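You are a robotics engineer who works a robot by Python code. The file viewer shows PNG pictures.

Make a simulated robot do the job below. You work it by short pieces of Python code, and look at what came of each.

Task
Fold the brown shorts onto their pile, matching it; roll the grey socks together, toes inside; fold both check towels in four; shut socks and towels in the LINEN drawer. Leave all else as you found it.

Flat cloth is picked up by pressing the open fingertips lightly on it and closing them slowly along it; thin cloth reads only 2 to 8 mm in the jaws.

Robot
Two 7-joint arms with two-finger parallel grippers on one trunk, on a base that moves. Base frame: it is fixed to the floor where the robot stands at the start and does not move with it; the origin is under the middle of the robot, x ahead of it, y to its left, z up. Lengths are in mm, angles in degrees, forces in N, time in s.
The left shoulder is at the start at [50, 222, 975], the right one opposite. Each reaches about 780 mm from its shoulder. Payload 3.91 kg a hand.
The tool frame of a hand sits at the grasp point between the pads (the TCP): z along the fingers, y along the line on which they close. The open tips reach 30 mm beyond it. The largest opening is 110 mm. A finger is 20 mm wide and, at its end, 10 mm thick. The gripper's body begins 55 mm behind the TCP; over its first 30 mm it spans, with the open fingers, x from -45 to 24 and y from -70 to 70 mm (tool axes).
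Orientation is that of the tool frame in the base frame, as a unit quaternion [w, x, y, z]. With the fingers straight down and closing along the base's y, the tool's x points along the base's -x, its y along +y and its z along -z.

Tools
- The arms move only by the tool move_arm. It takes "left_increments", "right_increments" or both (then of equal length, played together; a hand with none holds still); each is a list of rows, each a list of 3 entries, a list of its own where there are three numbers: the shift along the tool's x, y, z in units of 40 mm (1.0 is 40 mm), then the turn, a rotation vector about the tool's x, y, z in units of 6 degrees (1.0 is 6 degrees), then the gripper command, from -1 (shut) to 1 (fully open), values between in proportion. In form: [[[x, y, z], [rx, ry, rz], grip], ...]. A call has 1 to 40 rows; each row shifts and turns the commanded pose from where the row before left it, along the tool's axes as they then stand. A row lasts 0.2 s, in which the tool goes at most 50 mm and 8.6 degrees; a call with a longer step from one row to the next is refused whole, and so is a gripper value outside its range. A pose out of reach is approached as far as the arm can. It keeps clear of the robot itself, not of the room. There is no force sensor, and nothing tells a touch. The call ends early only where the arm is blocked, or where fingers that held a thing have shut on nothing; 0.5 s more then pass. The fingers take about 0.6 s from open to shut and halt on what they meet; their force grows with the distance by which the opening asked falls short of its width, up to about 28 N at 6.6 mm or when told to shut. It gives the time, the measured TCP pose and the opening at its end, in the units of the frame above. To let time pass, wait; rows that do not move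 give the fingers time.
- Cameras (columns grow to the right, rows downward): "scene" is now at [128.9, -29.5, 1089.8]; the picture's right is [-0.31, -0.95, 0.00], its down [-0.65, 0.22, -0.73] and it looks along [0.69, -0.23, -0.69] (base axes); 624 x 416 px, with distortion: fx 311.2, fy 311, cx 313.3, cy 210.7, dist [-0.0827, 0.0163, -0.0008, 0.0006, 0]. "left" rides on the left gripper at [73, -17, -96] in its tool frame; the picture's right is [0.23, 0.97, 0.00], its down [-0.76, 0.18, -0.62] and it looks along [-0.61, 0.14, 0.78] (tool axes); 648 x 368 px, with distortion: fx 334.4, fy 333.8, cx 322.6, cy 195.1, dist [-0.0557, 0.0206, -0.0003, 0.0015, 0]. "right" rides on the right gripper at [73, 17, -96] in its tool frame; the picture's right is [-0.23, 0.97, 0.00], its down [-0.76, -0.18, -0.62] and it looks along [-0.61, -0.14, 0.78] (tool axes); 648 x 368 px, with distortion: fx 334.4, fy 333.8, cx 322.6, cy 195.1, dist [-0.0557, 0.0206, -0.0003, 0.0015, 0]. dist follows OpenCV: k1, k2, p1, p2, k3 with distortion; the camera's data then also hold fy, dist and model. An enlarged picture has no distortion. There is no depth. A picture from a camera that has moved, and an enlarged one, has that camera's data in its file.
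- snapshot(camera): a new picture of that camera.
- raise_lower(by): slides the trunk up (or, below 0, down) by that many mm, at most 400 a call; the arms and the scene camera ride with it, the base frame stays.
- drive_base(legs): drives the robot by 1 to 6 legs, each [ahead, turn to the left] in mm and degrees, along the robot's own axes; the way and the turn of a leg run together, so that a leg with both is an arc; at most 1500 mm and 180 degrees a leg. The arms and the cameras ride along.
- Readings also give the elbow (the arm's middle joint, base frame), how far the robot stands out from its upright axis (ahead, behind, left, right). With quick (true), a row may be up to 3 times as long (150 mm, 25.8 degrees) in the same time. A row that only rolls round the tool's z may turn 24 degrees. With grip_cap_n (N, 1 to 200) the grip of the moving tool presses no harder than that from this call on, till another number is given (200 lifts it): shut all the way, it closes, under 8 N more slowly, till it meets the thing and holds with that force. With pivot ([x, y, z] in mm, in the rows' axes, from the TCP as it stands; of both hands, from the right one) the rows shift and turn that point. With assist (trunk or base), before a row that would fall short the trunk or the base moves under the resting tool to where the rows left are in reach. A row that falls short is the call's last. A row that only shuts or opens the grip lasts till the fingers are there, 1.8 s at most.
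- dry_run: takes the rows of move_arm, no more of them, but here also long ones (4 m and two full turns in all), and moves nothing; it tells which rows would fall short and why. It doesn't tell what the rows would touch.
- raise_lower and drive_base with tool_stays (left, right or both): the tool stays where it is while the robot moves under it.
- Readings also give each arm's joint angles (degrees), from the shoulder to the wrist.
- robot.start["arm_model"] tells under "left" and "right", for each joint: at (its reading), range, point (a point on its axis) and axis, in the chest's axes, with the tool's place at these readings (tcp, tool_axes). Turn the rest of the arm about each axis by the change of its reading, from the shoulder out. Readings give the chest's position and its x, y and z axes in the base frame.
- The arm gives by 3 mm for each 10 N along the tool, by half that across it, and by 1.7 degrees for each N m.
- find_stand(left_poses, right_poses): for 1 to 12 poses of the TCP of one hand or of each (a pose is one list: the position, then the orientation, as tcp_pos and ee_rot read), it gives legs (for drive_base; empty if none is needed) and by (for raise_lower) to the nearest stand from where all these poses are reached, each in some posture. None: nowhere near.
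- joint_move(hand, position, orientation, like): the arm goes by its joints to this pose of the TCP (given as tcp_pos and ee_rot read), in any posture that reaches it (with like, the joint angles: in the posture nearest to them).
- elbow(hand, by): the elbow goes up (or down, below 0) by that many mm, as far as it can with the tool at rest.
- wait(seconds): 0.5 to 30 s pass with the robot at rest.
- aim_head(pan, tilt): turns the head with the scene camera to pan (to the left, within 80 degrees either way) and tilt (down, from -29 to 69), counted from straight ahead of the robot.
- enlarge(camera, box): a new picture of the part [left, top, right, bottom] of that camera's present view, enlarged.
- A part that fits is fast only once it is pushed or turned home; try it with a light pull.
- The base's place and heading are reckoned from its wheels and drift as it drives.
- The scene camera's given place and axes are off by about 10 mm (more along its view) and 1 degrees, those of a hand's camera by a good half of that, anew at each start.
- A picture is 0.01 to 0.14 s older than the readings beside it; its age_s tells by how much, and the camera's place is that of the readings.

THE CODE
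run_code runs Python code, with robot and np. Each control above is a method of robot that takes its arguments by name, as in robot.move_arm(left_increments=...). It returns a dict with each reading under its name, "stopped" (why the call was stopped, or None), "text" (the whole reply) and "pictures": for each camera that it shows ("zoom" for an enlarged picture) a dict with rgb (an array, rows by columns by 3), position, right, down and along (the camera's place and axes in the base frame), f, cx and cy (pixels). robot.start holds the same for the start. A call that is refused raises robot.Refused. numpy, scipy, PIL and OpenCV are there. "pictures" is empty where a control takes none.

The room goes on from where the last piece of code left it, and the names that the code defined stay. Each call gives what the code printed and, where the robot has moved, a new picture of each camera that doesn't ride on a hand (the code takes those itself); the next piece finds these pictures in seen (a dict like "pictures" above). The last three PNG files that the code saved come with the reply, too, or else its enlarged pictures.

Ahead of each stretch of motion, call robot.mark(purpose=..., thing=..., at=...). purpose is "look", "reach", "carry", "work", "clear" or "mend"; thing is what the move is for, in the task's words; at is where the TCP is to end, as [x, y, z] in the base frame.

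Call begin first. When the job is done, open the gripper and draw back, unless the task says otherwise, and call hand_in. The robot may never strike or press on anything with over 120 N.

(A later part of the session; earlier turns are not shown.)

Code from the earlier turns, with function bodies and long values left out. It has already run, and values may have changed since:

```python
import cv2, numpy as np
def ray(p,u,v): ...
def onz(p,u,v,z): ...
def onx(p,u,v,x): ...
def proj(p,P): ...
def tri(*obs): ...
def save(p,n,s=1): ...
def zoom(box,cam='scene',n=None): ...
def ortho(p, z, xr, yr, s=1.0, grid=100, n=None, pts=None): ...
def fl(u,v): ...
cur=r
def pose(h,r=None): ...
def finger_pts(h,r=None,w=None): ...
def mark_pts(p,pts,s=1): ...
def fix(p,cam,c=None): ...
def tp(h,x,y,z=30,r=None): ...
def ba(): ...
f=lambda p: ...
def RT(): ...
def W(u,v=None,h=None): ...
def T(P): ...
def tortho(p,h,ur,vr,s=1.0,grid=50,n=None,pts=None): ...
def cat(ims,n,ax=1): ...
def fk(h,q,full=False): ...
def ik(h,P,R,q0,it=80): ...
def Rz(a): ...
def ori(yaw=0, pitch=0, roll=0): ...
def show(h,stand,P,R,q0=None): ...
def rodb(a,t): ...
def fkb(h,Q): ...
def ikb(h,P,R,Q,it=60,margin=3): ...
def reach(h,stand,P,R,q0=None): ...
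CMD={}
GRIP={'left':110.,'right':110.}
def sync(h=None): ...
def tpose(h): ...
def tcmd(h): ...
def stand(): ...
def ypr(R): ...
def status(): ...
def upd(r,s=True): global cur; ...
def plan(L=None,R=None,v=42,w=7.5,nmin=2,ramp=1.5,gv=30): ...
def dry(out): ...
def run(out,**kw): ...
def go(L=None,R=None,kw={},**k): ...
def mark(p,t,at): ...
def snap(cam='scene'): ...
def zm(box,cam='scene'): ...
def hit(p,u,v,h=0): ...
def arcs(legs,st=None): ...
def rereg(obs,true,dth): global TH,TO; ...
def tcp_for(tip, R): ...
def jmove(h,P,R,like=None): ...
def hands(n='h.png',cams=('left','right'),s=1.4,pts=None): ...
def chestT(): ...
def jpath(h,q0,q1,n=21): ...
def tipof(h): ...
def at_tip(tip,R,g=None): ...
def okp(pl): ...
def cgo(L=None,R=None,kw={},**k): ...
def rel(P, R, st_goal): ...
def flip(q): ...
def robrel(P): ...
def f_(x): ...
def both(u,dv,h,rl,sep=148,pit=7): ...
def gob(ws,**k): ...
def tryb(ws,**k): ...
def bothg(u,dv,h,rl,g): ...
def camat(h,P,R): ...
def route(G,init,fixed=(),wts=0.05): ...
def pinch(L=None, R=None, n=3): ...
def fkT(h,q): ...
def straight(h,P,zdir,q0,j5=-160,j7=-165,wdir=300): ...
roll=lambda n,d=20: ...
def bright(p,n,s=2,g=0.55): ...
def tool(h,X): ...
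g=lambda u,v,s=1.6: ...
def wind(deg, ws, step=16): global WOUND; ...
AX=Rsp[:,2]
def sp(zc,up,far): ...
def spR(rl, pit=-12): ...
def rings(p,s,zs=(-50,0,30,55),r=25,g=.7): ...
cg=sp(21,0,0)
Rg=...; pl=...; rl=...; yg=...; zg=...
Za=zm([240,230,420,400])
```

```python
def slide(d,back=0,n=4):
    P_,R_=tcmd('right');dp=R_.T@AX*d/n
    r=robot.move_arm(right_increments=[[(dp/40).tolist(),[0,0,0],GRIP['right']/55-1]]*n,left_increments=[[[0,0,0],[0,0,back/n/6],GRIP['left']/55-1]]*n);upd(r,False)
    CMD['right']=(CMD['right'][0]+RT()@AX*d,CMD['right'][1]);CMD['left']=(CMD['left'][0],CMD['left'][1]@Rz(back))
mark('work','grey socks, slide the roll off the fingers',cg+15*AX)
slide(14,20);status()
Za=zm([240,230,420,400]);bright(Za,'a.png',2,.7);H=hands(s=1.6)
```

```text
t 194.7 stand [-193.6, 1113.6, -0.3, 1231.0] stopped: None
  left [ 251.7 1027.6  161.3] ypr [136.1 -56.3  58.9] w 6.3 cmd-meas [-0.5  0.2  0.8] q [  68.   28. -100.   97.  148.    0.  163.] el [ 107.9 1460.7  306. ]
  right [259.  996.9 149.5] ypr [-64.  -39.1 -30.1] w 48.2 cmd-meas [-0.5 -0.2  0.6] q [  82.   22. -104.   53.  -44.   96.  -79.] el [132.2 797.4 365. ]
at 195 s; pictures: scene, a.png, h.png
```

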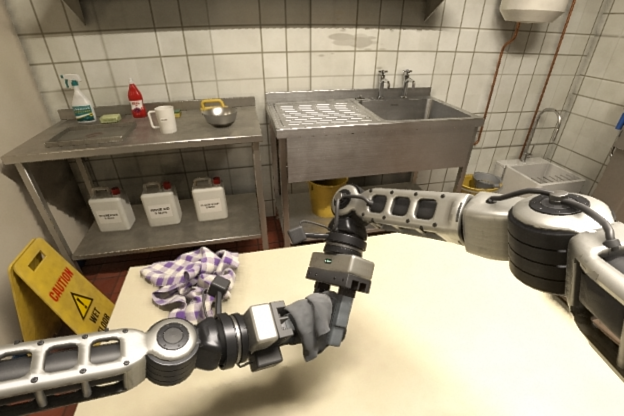

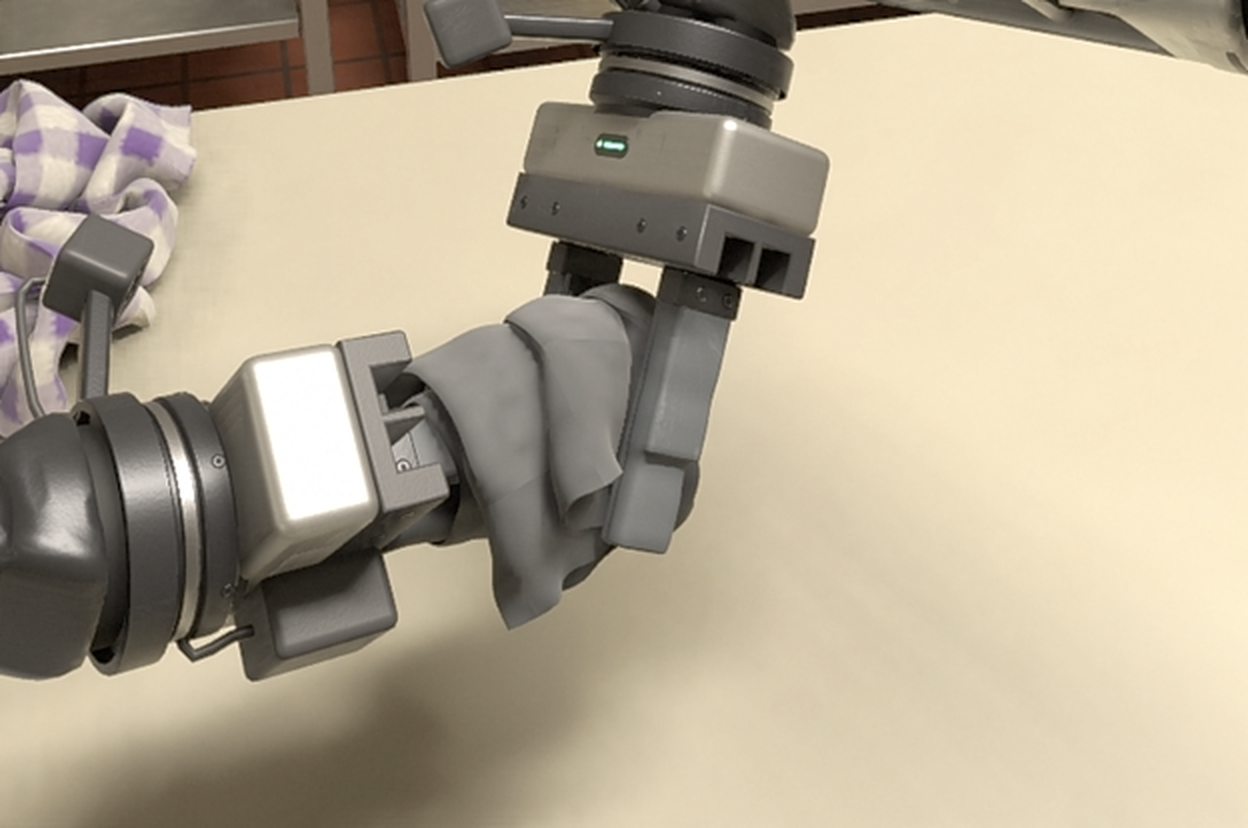

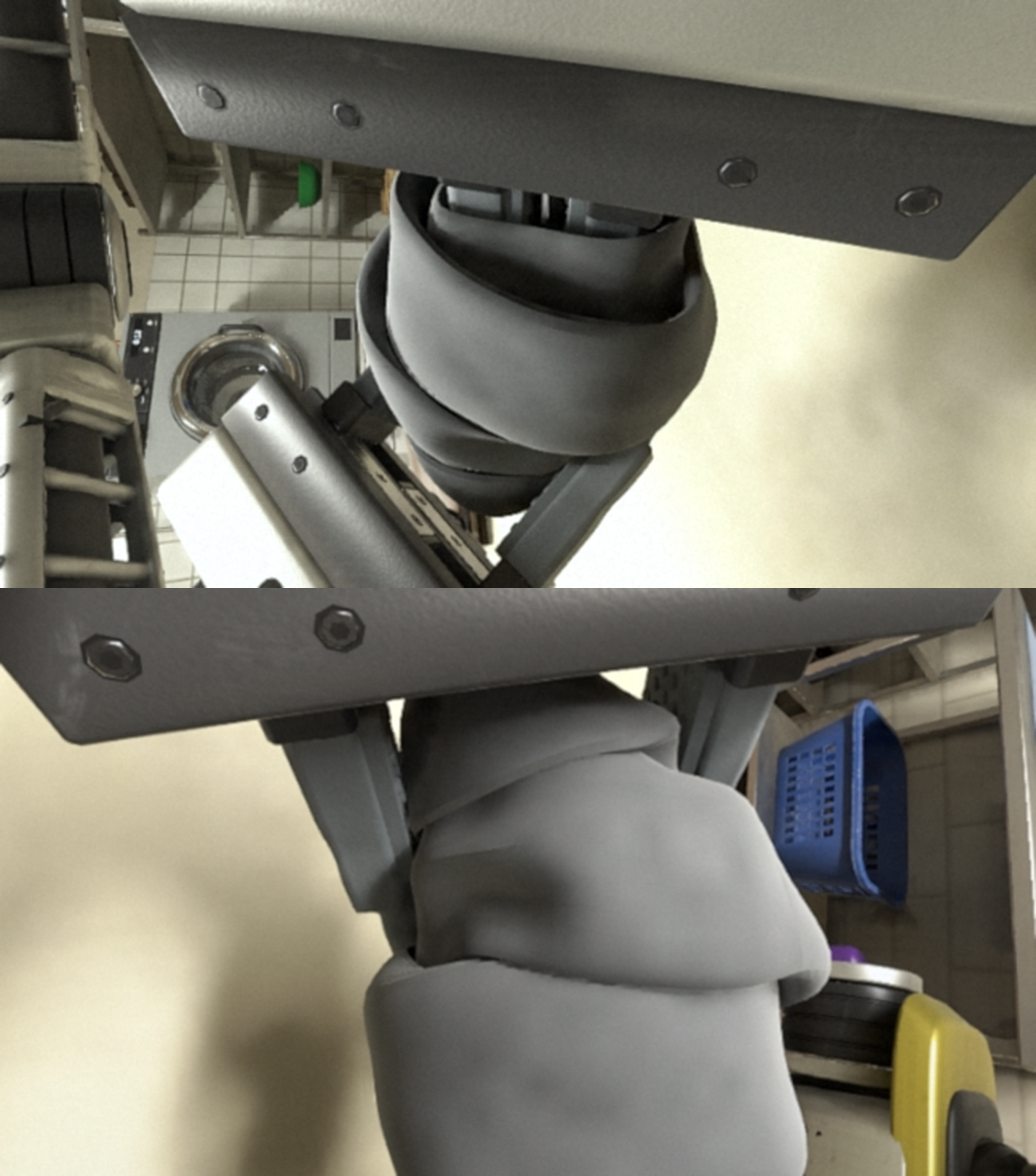

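```python
mark('mend','grey socks, loosen the core',cg)
slide(-16,0,3)
upd(robot.move_arm(right_increments=[[[0,0,0],[0,0,0],66/55-1]]),False);GRIP['right']=66
upd(robot.move_arm(left_increments=[[[0,0,0],[0,0,0],22/55-1]]),False);GRIP['left']=22;status()
H1=hands('b.png',s=1.6)
Za=zm([240,230,420,400]);bright(Za,'a.png',2,.7)
```

```text
t 201.4 stand [-193.6, 1113.6, -0.3, 1231.0] stopped: None
  left [ 251.6 1027.8  161.6] ypr [136.  -56.2  58.9] w 16.2 cmd-meas [-0.4  0.   0.5] q [  68.   28. -100.   97.  148.    0.  163.] el [ 107.9 1460.7  306. ]
  right [ 255.6 1011.2  154.4] ypr [-64.2 -39.  -30.4] w 66.3 cmd-meas [-1.3  0.3  0.3] q [  82.   22. -103.   55.  -44.   95.  -76.] el [134.7 801.  367. ]
at 201 s; pictures: scene, b.png, a.png
```

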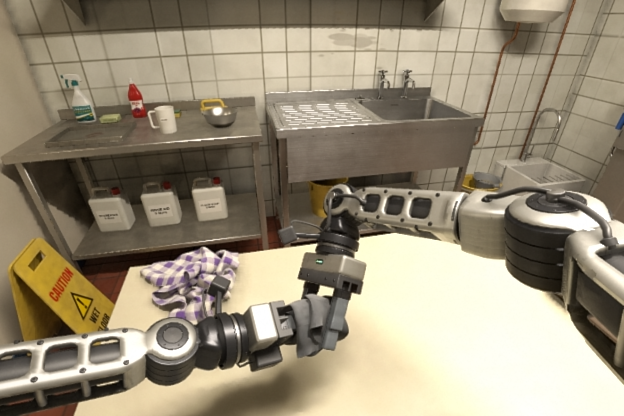

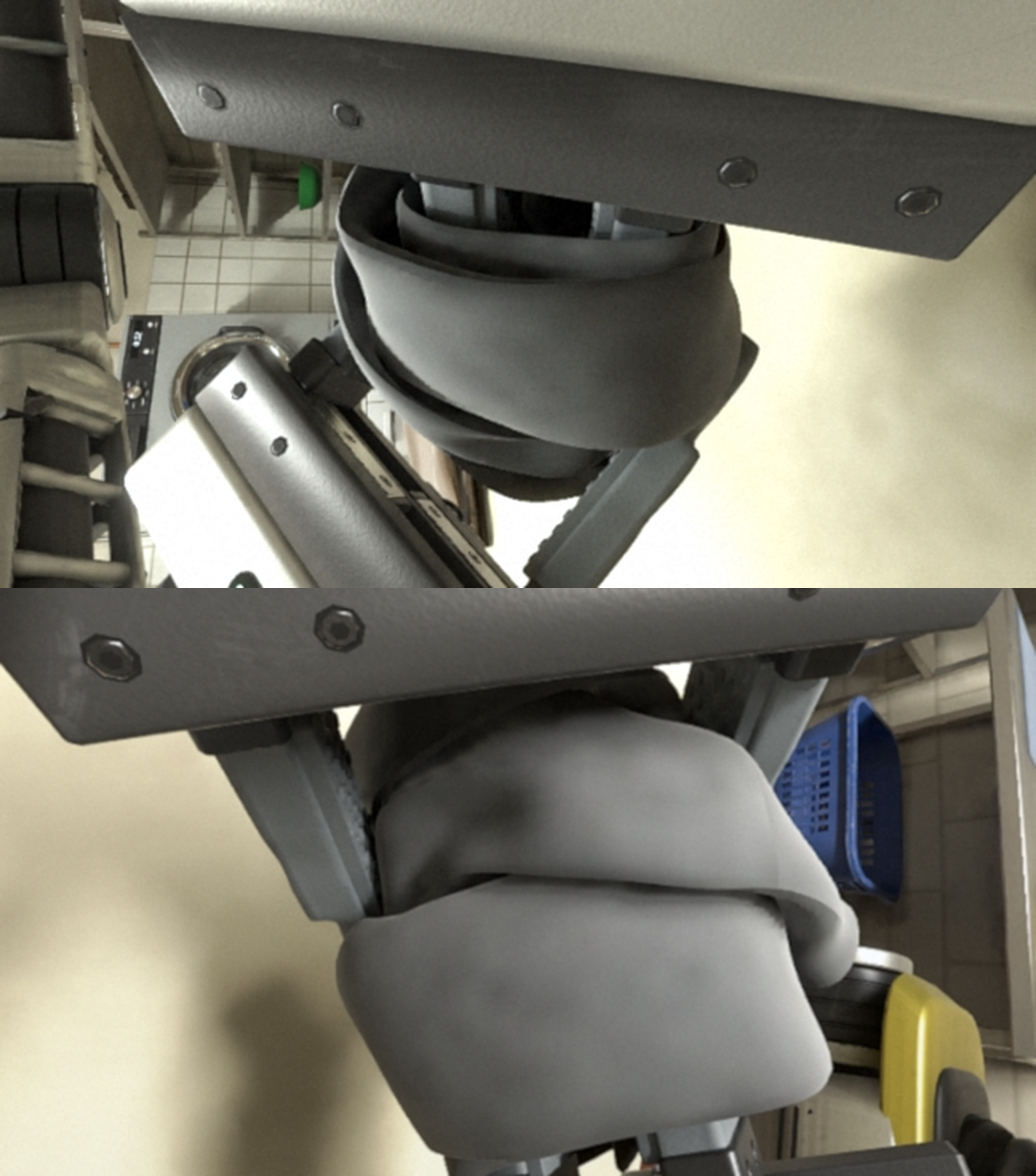

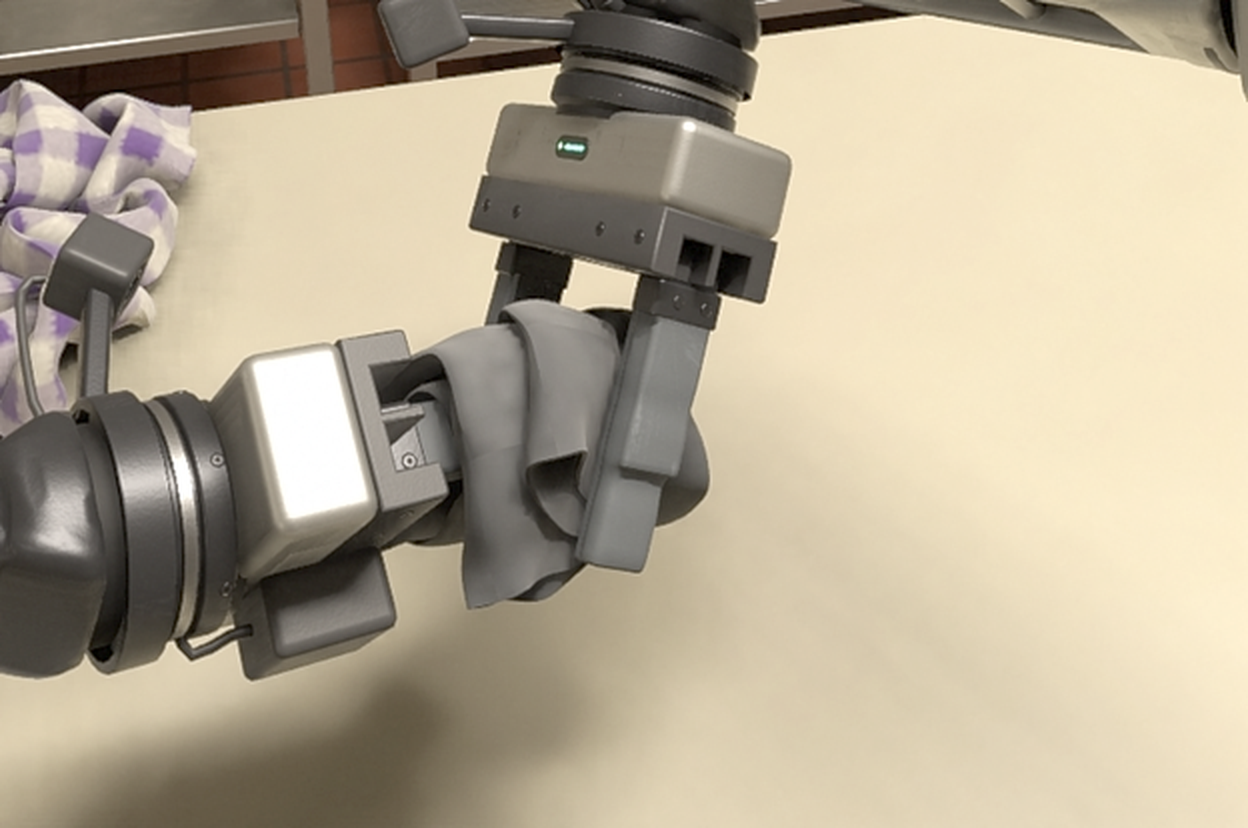

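```python
upd(robot.move_arm(left_increments=[[[0,0,0],[0,0,0],8/55-1]]),False);GRIP['left']=8;status()
z=zm([200,150,420,275],'left');bright(z,'b.png',2,.6)
Za=zm([255,285,365,365]);bright(Za,'a.png',2,.7)
```

```text
t 202.2 stand [-193.6, 1113.6, -0.3, 1231.0] stopped: None
  left [ 251.4 1027.6  162.3] ypr [135.8 -56.2  59. ] w 7.9 cmd-meas [-0.2  0.2 -0.2] q [  68.   28. -100.   97.  148.    0.  163.] el [ 107.9 1460.7  307. ]
  right [ 255.6 1011.5  154.3] ypr [-64.1 -39.1 -30.3] w 66.0 cmd-meas [-1.2 -0.   0.4] q [  82.   22. -103.   55.  -44.   95.  -76.] el [134.7 801.  367. ]
at 202 s; pictures: scene, b.png, a.png
```

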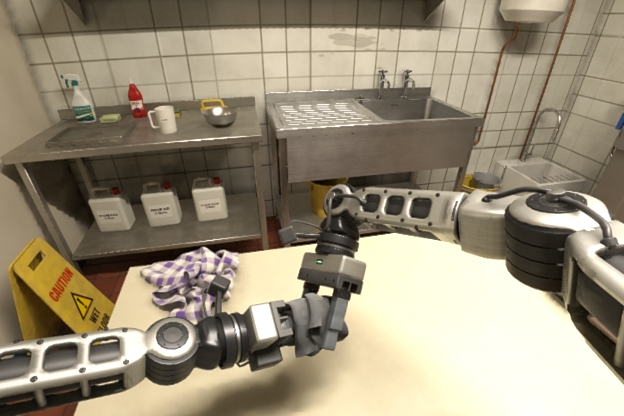

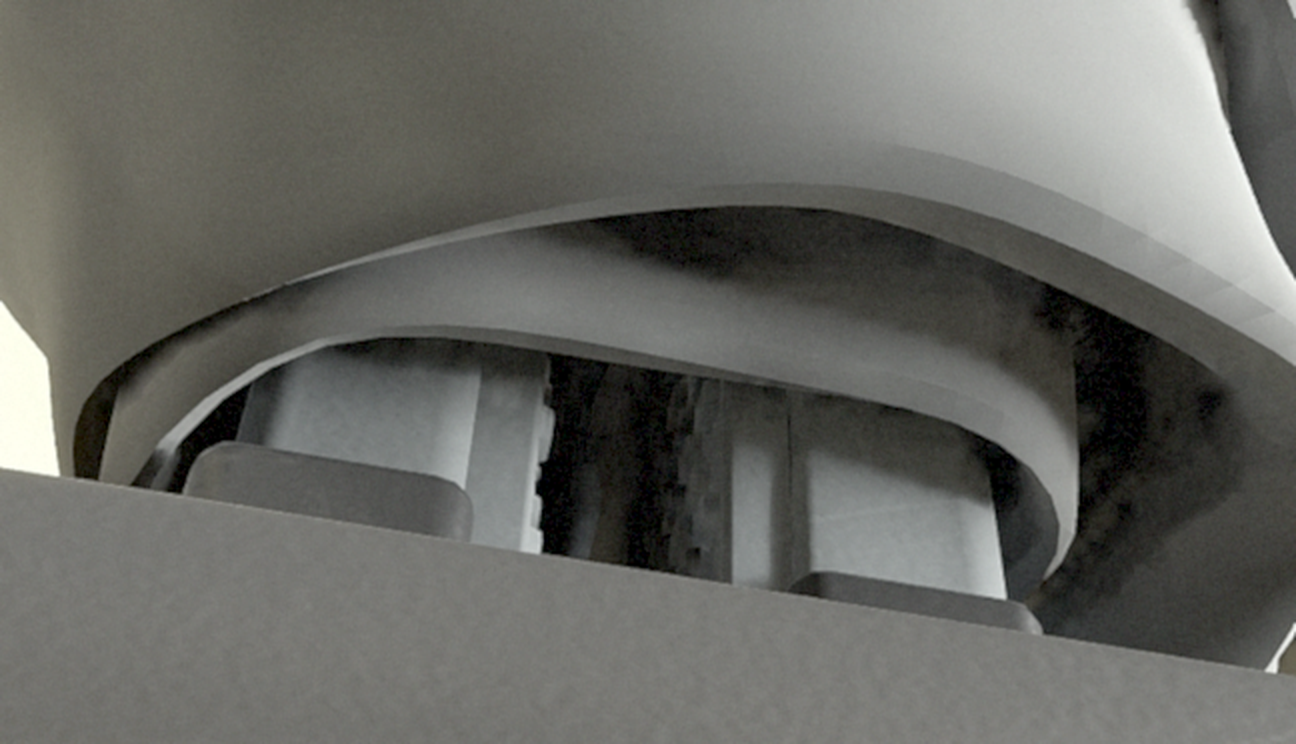

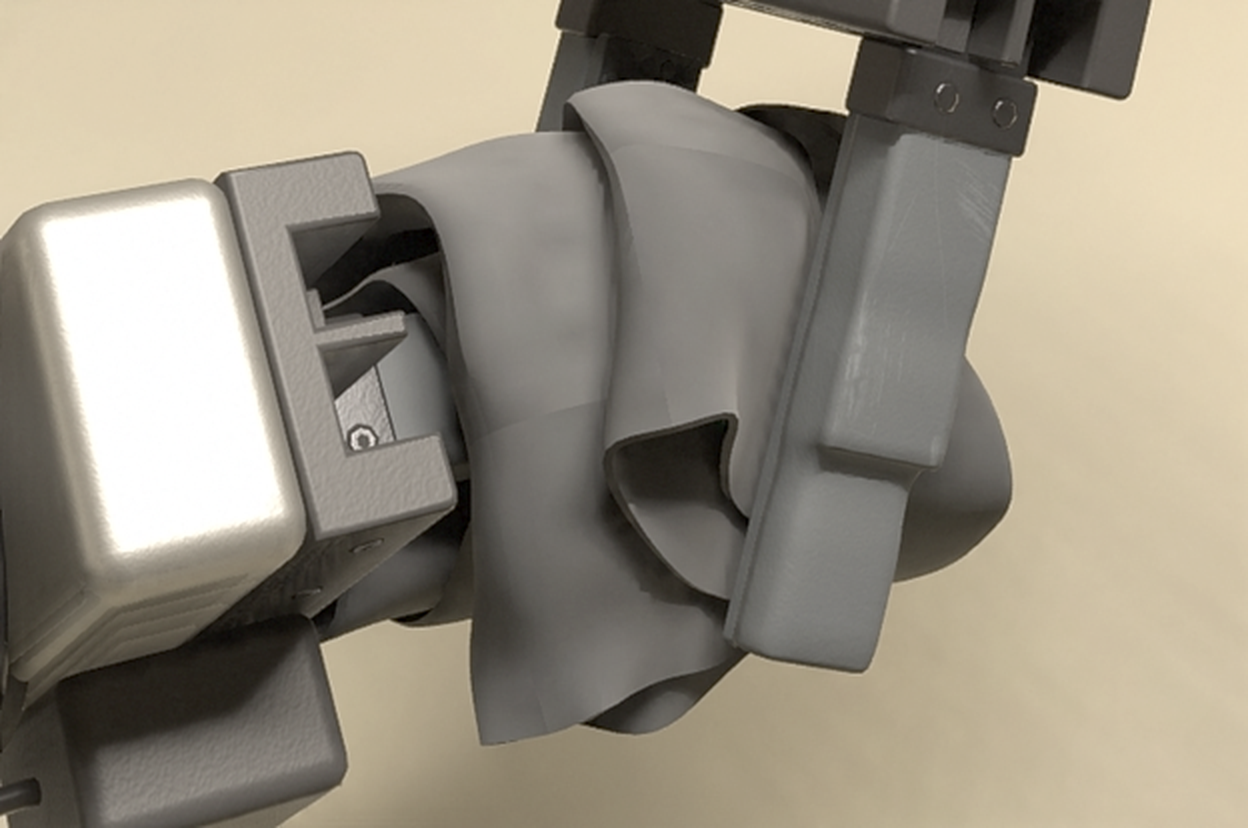

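```python
mark('work','grey socks, slide the roll off the fingers',cg+45*AX)
cgo(R=[(tcmd('right')[0]+22*AX,None,70)],v=12)
upd(robot.move_arm(right_increments=[[[0,0,0],[0,0,0],-1]],grip_cap_n=15),False);GRIP['right']=0;status()
Zb=zm([240,230,420,400]);bright(Zb,'c.png',2,.7)
slide(16,0,4);status()
Za=zm([240,230,420,400]);bright(Za,'a.png',2,.7);H=hands(s=1.6)
```

```text
t 205.3 stand [-193.6, 1113.6, -0.3, 1231.0] stopped: None
  left [ 251.9 1028.3  162.2] ypr [136.  -56.2  58.9] w 5.6 cmd-meas [-0.7 -0.5 -0.1] q [  68.   28. -100.   97.  148.    0.  163.] el [ 107.9 1460.7  307. ]
  right [261.4 990.4 148.2] ypr [-64.1 -39.1 -30.3] w 39.9 cmd-meas [-1.3  0.8  0.2] q [  81.   22. -103.   52.  -45.   97.  -80.] el [132.3 797.5 364. ]
t 206.6 stand [-193.6, 1113.6, -0.3, 1231.0] stopped: None
  left [ 251.3 1027.3  162.1] ypr [135.8 -56.2  59. ] w 7.9 cmd-meas [-0.1  0.5  0. ] q [  68.   28. -100.   97.  148.    0.  163.] el [ 108.1 1460.7  306. ]
  right [266.3 976.1 143.2] ypr [-63.9 -39.3 -30.3] w 16.8 cmd-meas [-2.   0.4  0.7] q [  81.   22. -103.   49.  -45.   99.  -82.] el [132.3 797.5 360. ]
at 207 s; pictures: scene, c.png, a.png, h.png
```

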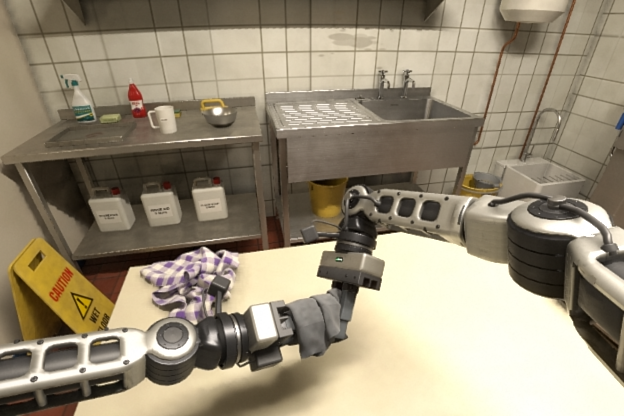

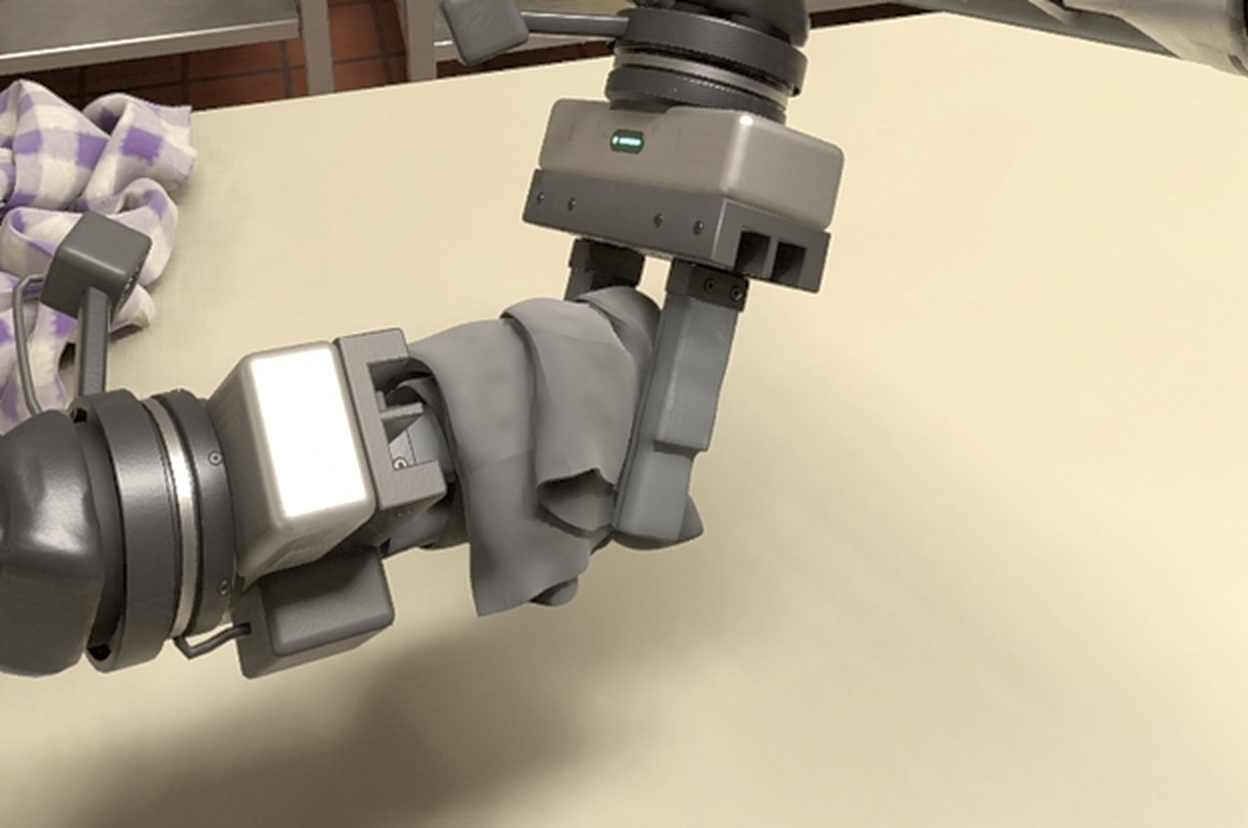

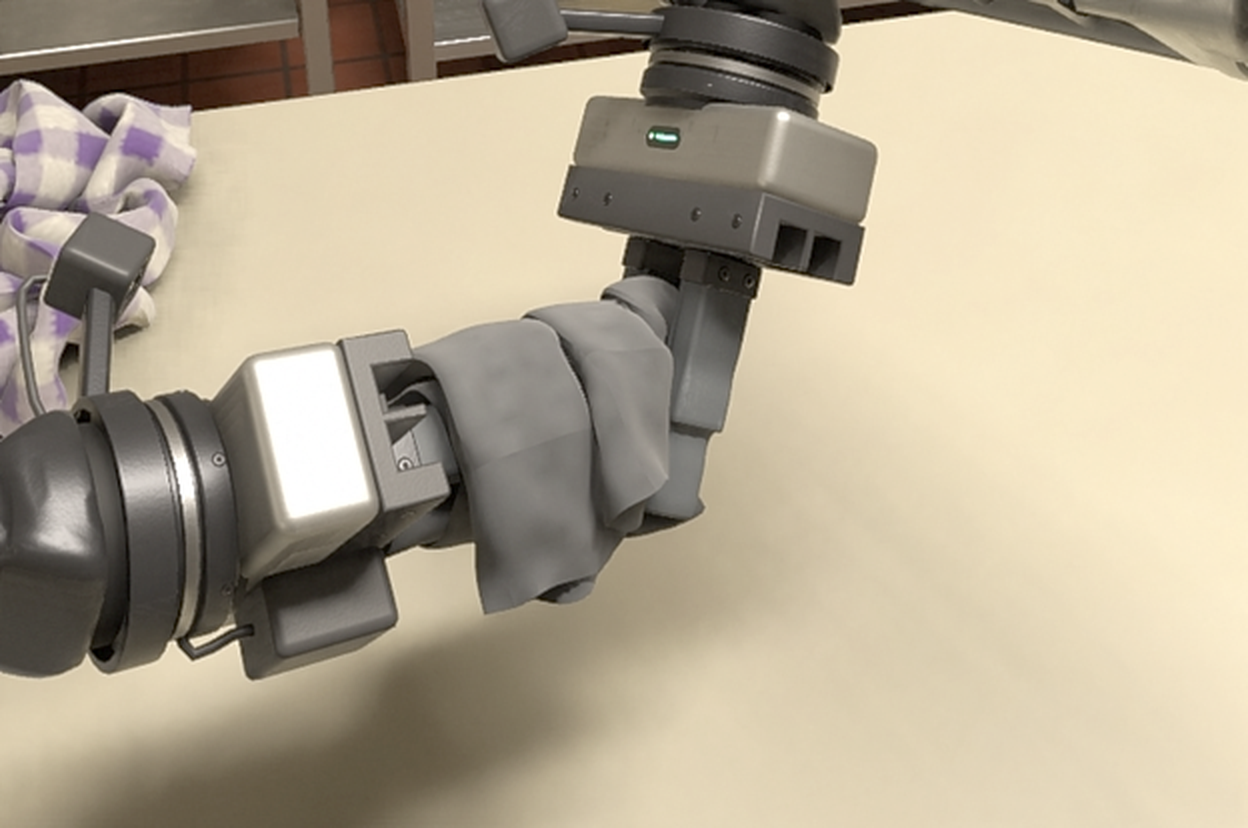

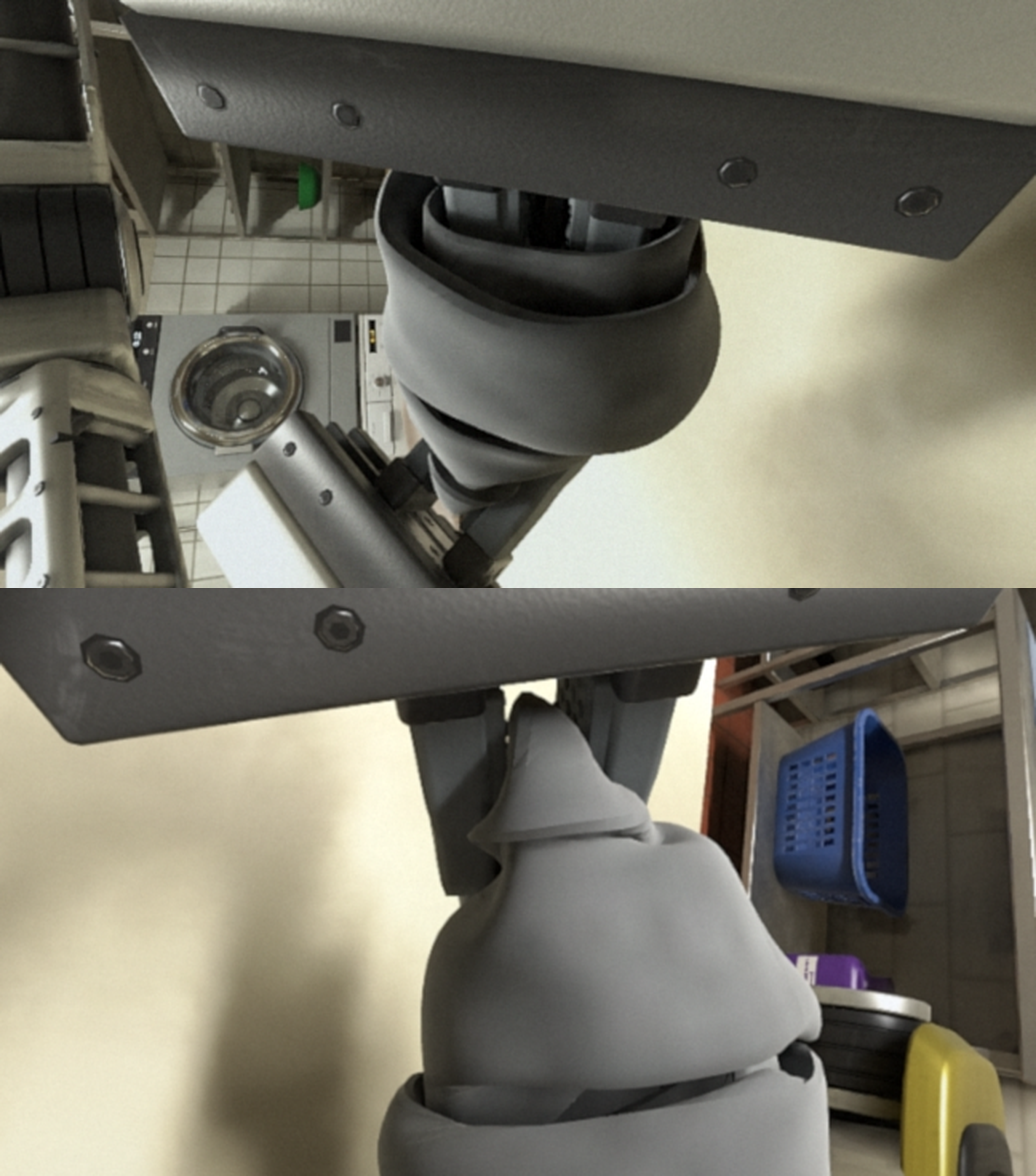

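```python
z=zm([120,0,440,180],'right');q=dict(z);q['rgb']=z['rgb'][::-1,::-1];bright(q,'b.png',2,.7)
Za=zm([265,285,365,365]);bright(Za,'a.png',2,.7)
```

```text
at 207 s; pictures: b.png, a.png
```

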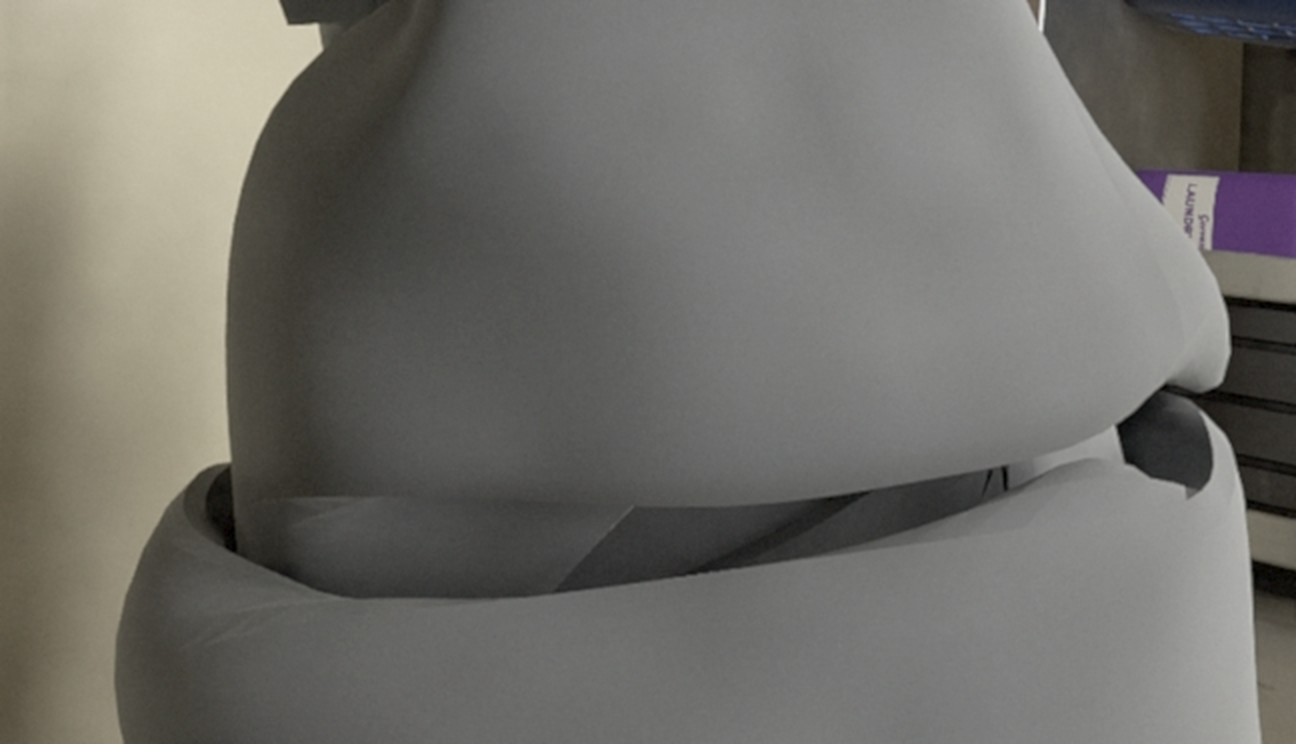

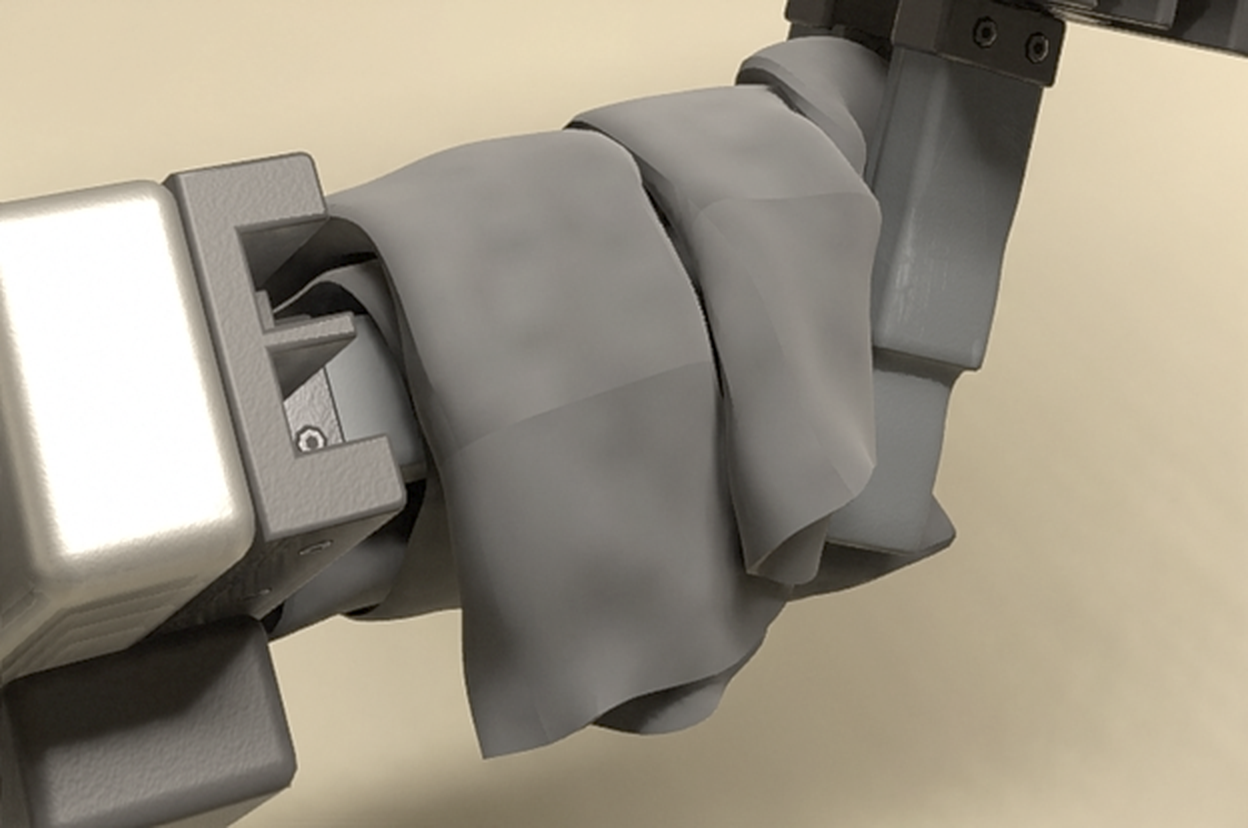

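```python
mark('mend','grey socks, unwind the loose roll',cg+10*AX)
slide(-22,0,4)
upd(robot.move_arm(left_increments=[[[0,0,0],[0,0,0],-1]]),False);GRIP['left']=0
P_,R_=tcmd('right')
upd(robot.move_arm(right_increments=[[[0,0,0],[0,0,0],70/55-1]],grip_cap_n=200),False);GRIP['right']=70
cgo(R=[(P_+45*AX-15*R_[:,2],None,70),([270,800,260],ori(-76,-30,0),70)],v=[25,40]);status()
qs2,(ps2,rs2,pts)=straight('left',np.array([245,1025,440.]),[.3,-.95,-.02],[100,30,-100,100],j5=-155,j7=-168)
print(np.round(qs2),ps2,'x',np.round(rs2[:,0],2).tolist(),'y',np.round(rs2[:,1],2).tolist(),'z',np.round(rs2[:,2],2).tolist(),'el',pts[3])
Za=zm([240,230,420,400]);bright(Za,'a.png',2,.7)
```

```text
t 216.0 stand [-193.6, 1113.6, -0.2, 1227.1] stopped: None
  left [ 251.3 1028.   162.1] ypr [135.8 -56.4  59.2] w 4.0 cmd-meas [-0.1 -0.2  0. ] q [  69.   28. -100.   98.  148.    0.  164.] el [ 108.8 1461.9  306. ]
  right [271. 800. 260.] ypr [-76.1 -30.    0.3] w 70.3 cmd-meas [-1. -0.  0.] q [ 100.   61. -101.   79.  -55.   87.  -88.] el [ 12.  641.6 430. ]
[ 100.   34.  -94.  110. -155.    0. -168.] [ 252.6 1029.5  441.3] x [0.85, 0.24, -0.48] y [0.47, 0.1, 0.88] z [0.26, -0.97, -0.03] el [ 110.8 1486.4  451.2]
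at 216 s; pictures: scene, a.png
```

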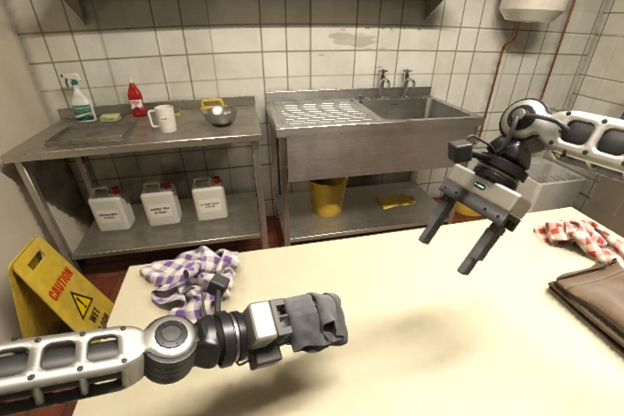

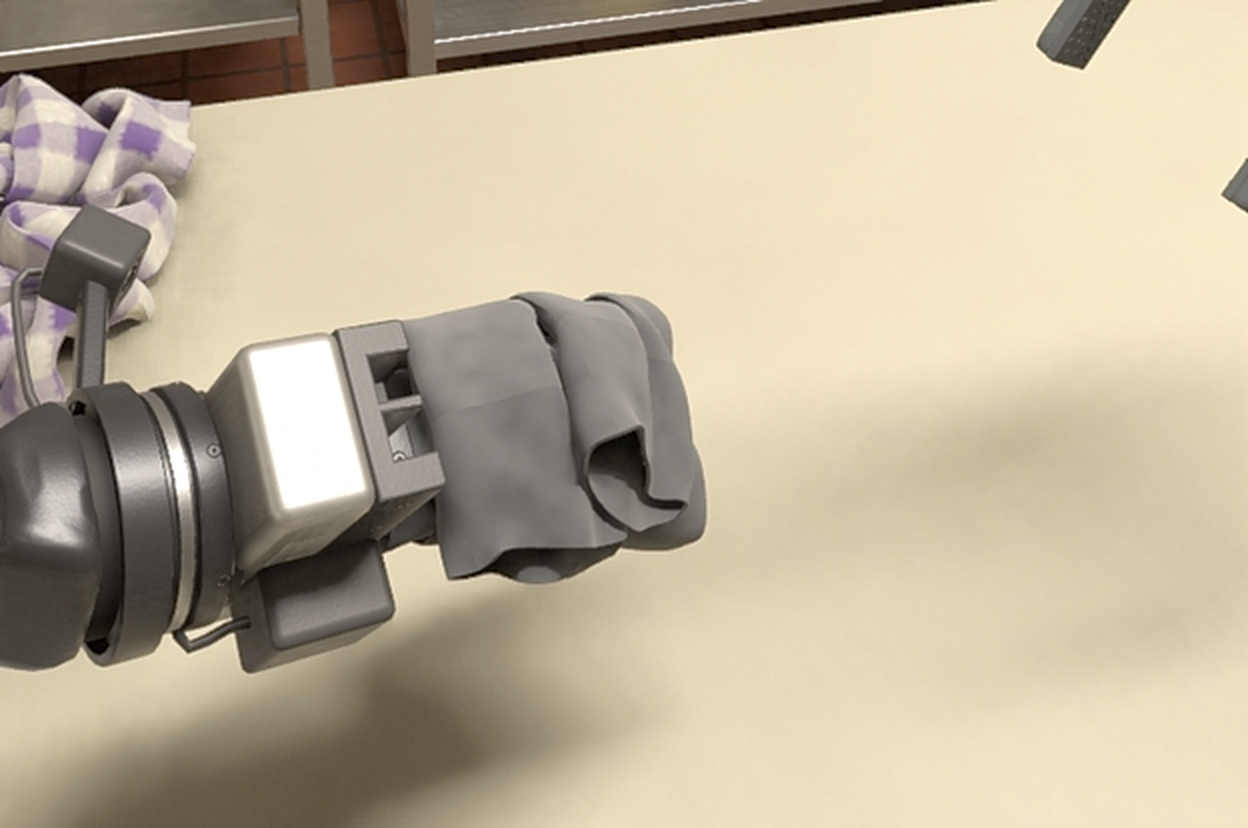

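```python
mark('mend','grey socks, unwind the loose roll',ps2)
jmove('left',ps2,rs2,like=qs2);status();print(cur['left_joint angles'])
S26=snap();bright(S26,'a.png',2,.75);H=hands(s=1.5)
```

```text
Traceback (most recent call last):
  File "code75", line 3, in <module>
    jmove('left',ps2,rs2,like=qs2);status();print(cur['left_joint angles'])
    ~~~~~^^^^^^^^^^^^^^^^^^^^^^^^^
  File "code16", line 5, in jmove
    r=robot.joint_move(hand=h,position=[float(x) for x in W(P)],orientation=[float(q[3]),float(q[0]),float(q[1]),float(q[2])],**kw)
Refused: it found no way there; nothing moved
at 216 s; pictures: scene
```

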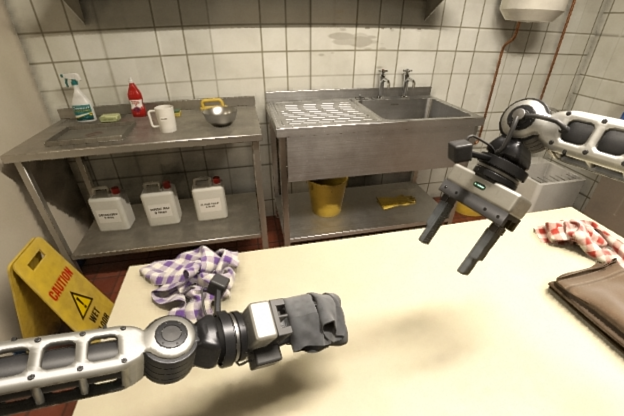

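```python
q0=np.array(cur['left_joint angles']);
for k in(1,2,3,4):
    q=q0+(qs2-q0)*k/4;q[5]=0;p,r,_=fkT('left',q)
    try:
        jmove('left',p,r,like=q)
    except robot.Refused as e: print(k,e);break
    qq=np.array(cur['left_joint angles']);print(k,np.round(q),np.round(qq),cur['left_width'],cur['time_s'])
    if abs(qq[4]+qq[6]-q[4]-q[6])>40: break
status()
S26=snap();bright(S26,'a.png',2,.75);H=hands(s=1.5)
```

```text
1 it found no way there; nothing moved
t 216.0 stand [-193.6, 1113.6, -0.2, 1227.1] stopped: None
  left [ 251.3 1028.   162.1] ypr [135.8 -56.4  59.2] w 4.0 cmd-meas [-0.1 -0.2  0. ] q [  69.   28. -100.   98.  148.    0.  164.] el [ 108.8 1461.9  306. ]
  right [271. 800. 260.] ypr [-76.1 -30.    0.3] w 70.3 cmd-meas [-1. -0.  0.] q [ 100.   61. -101.   79.  -55.   87.  -88.] el [ 12.  641.6 430. ]
at 216 s; pictures: scene, a.png, h.png
```

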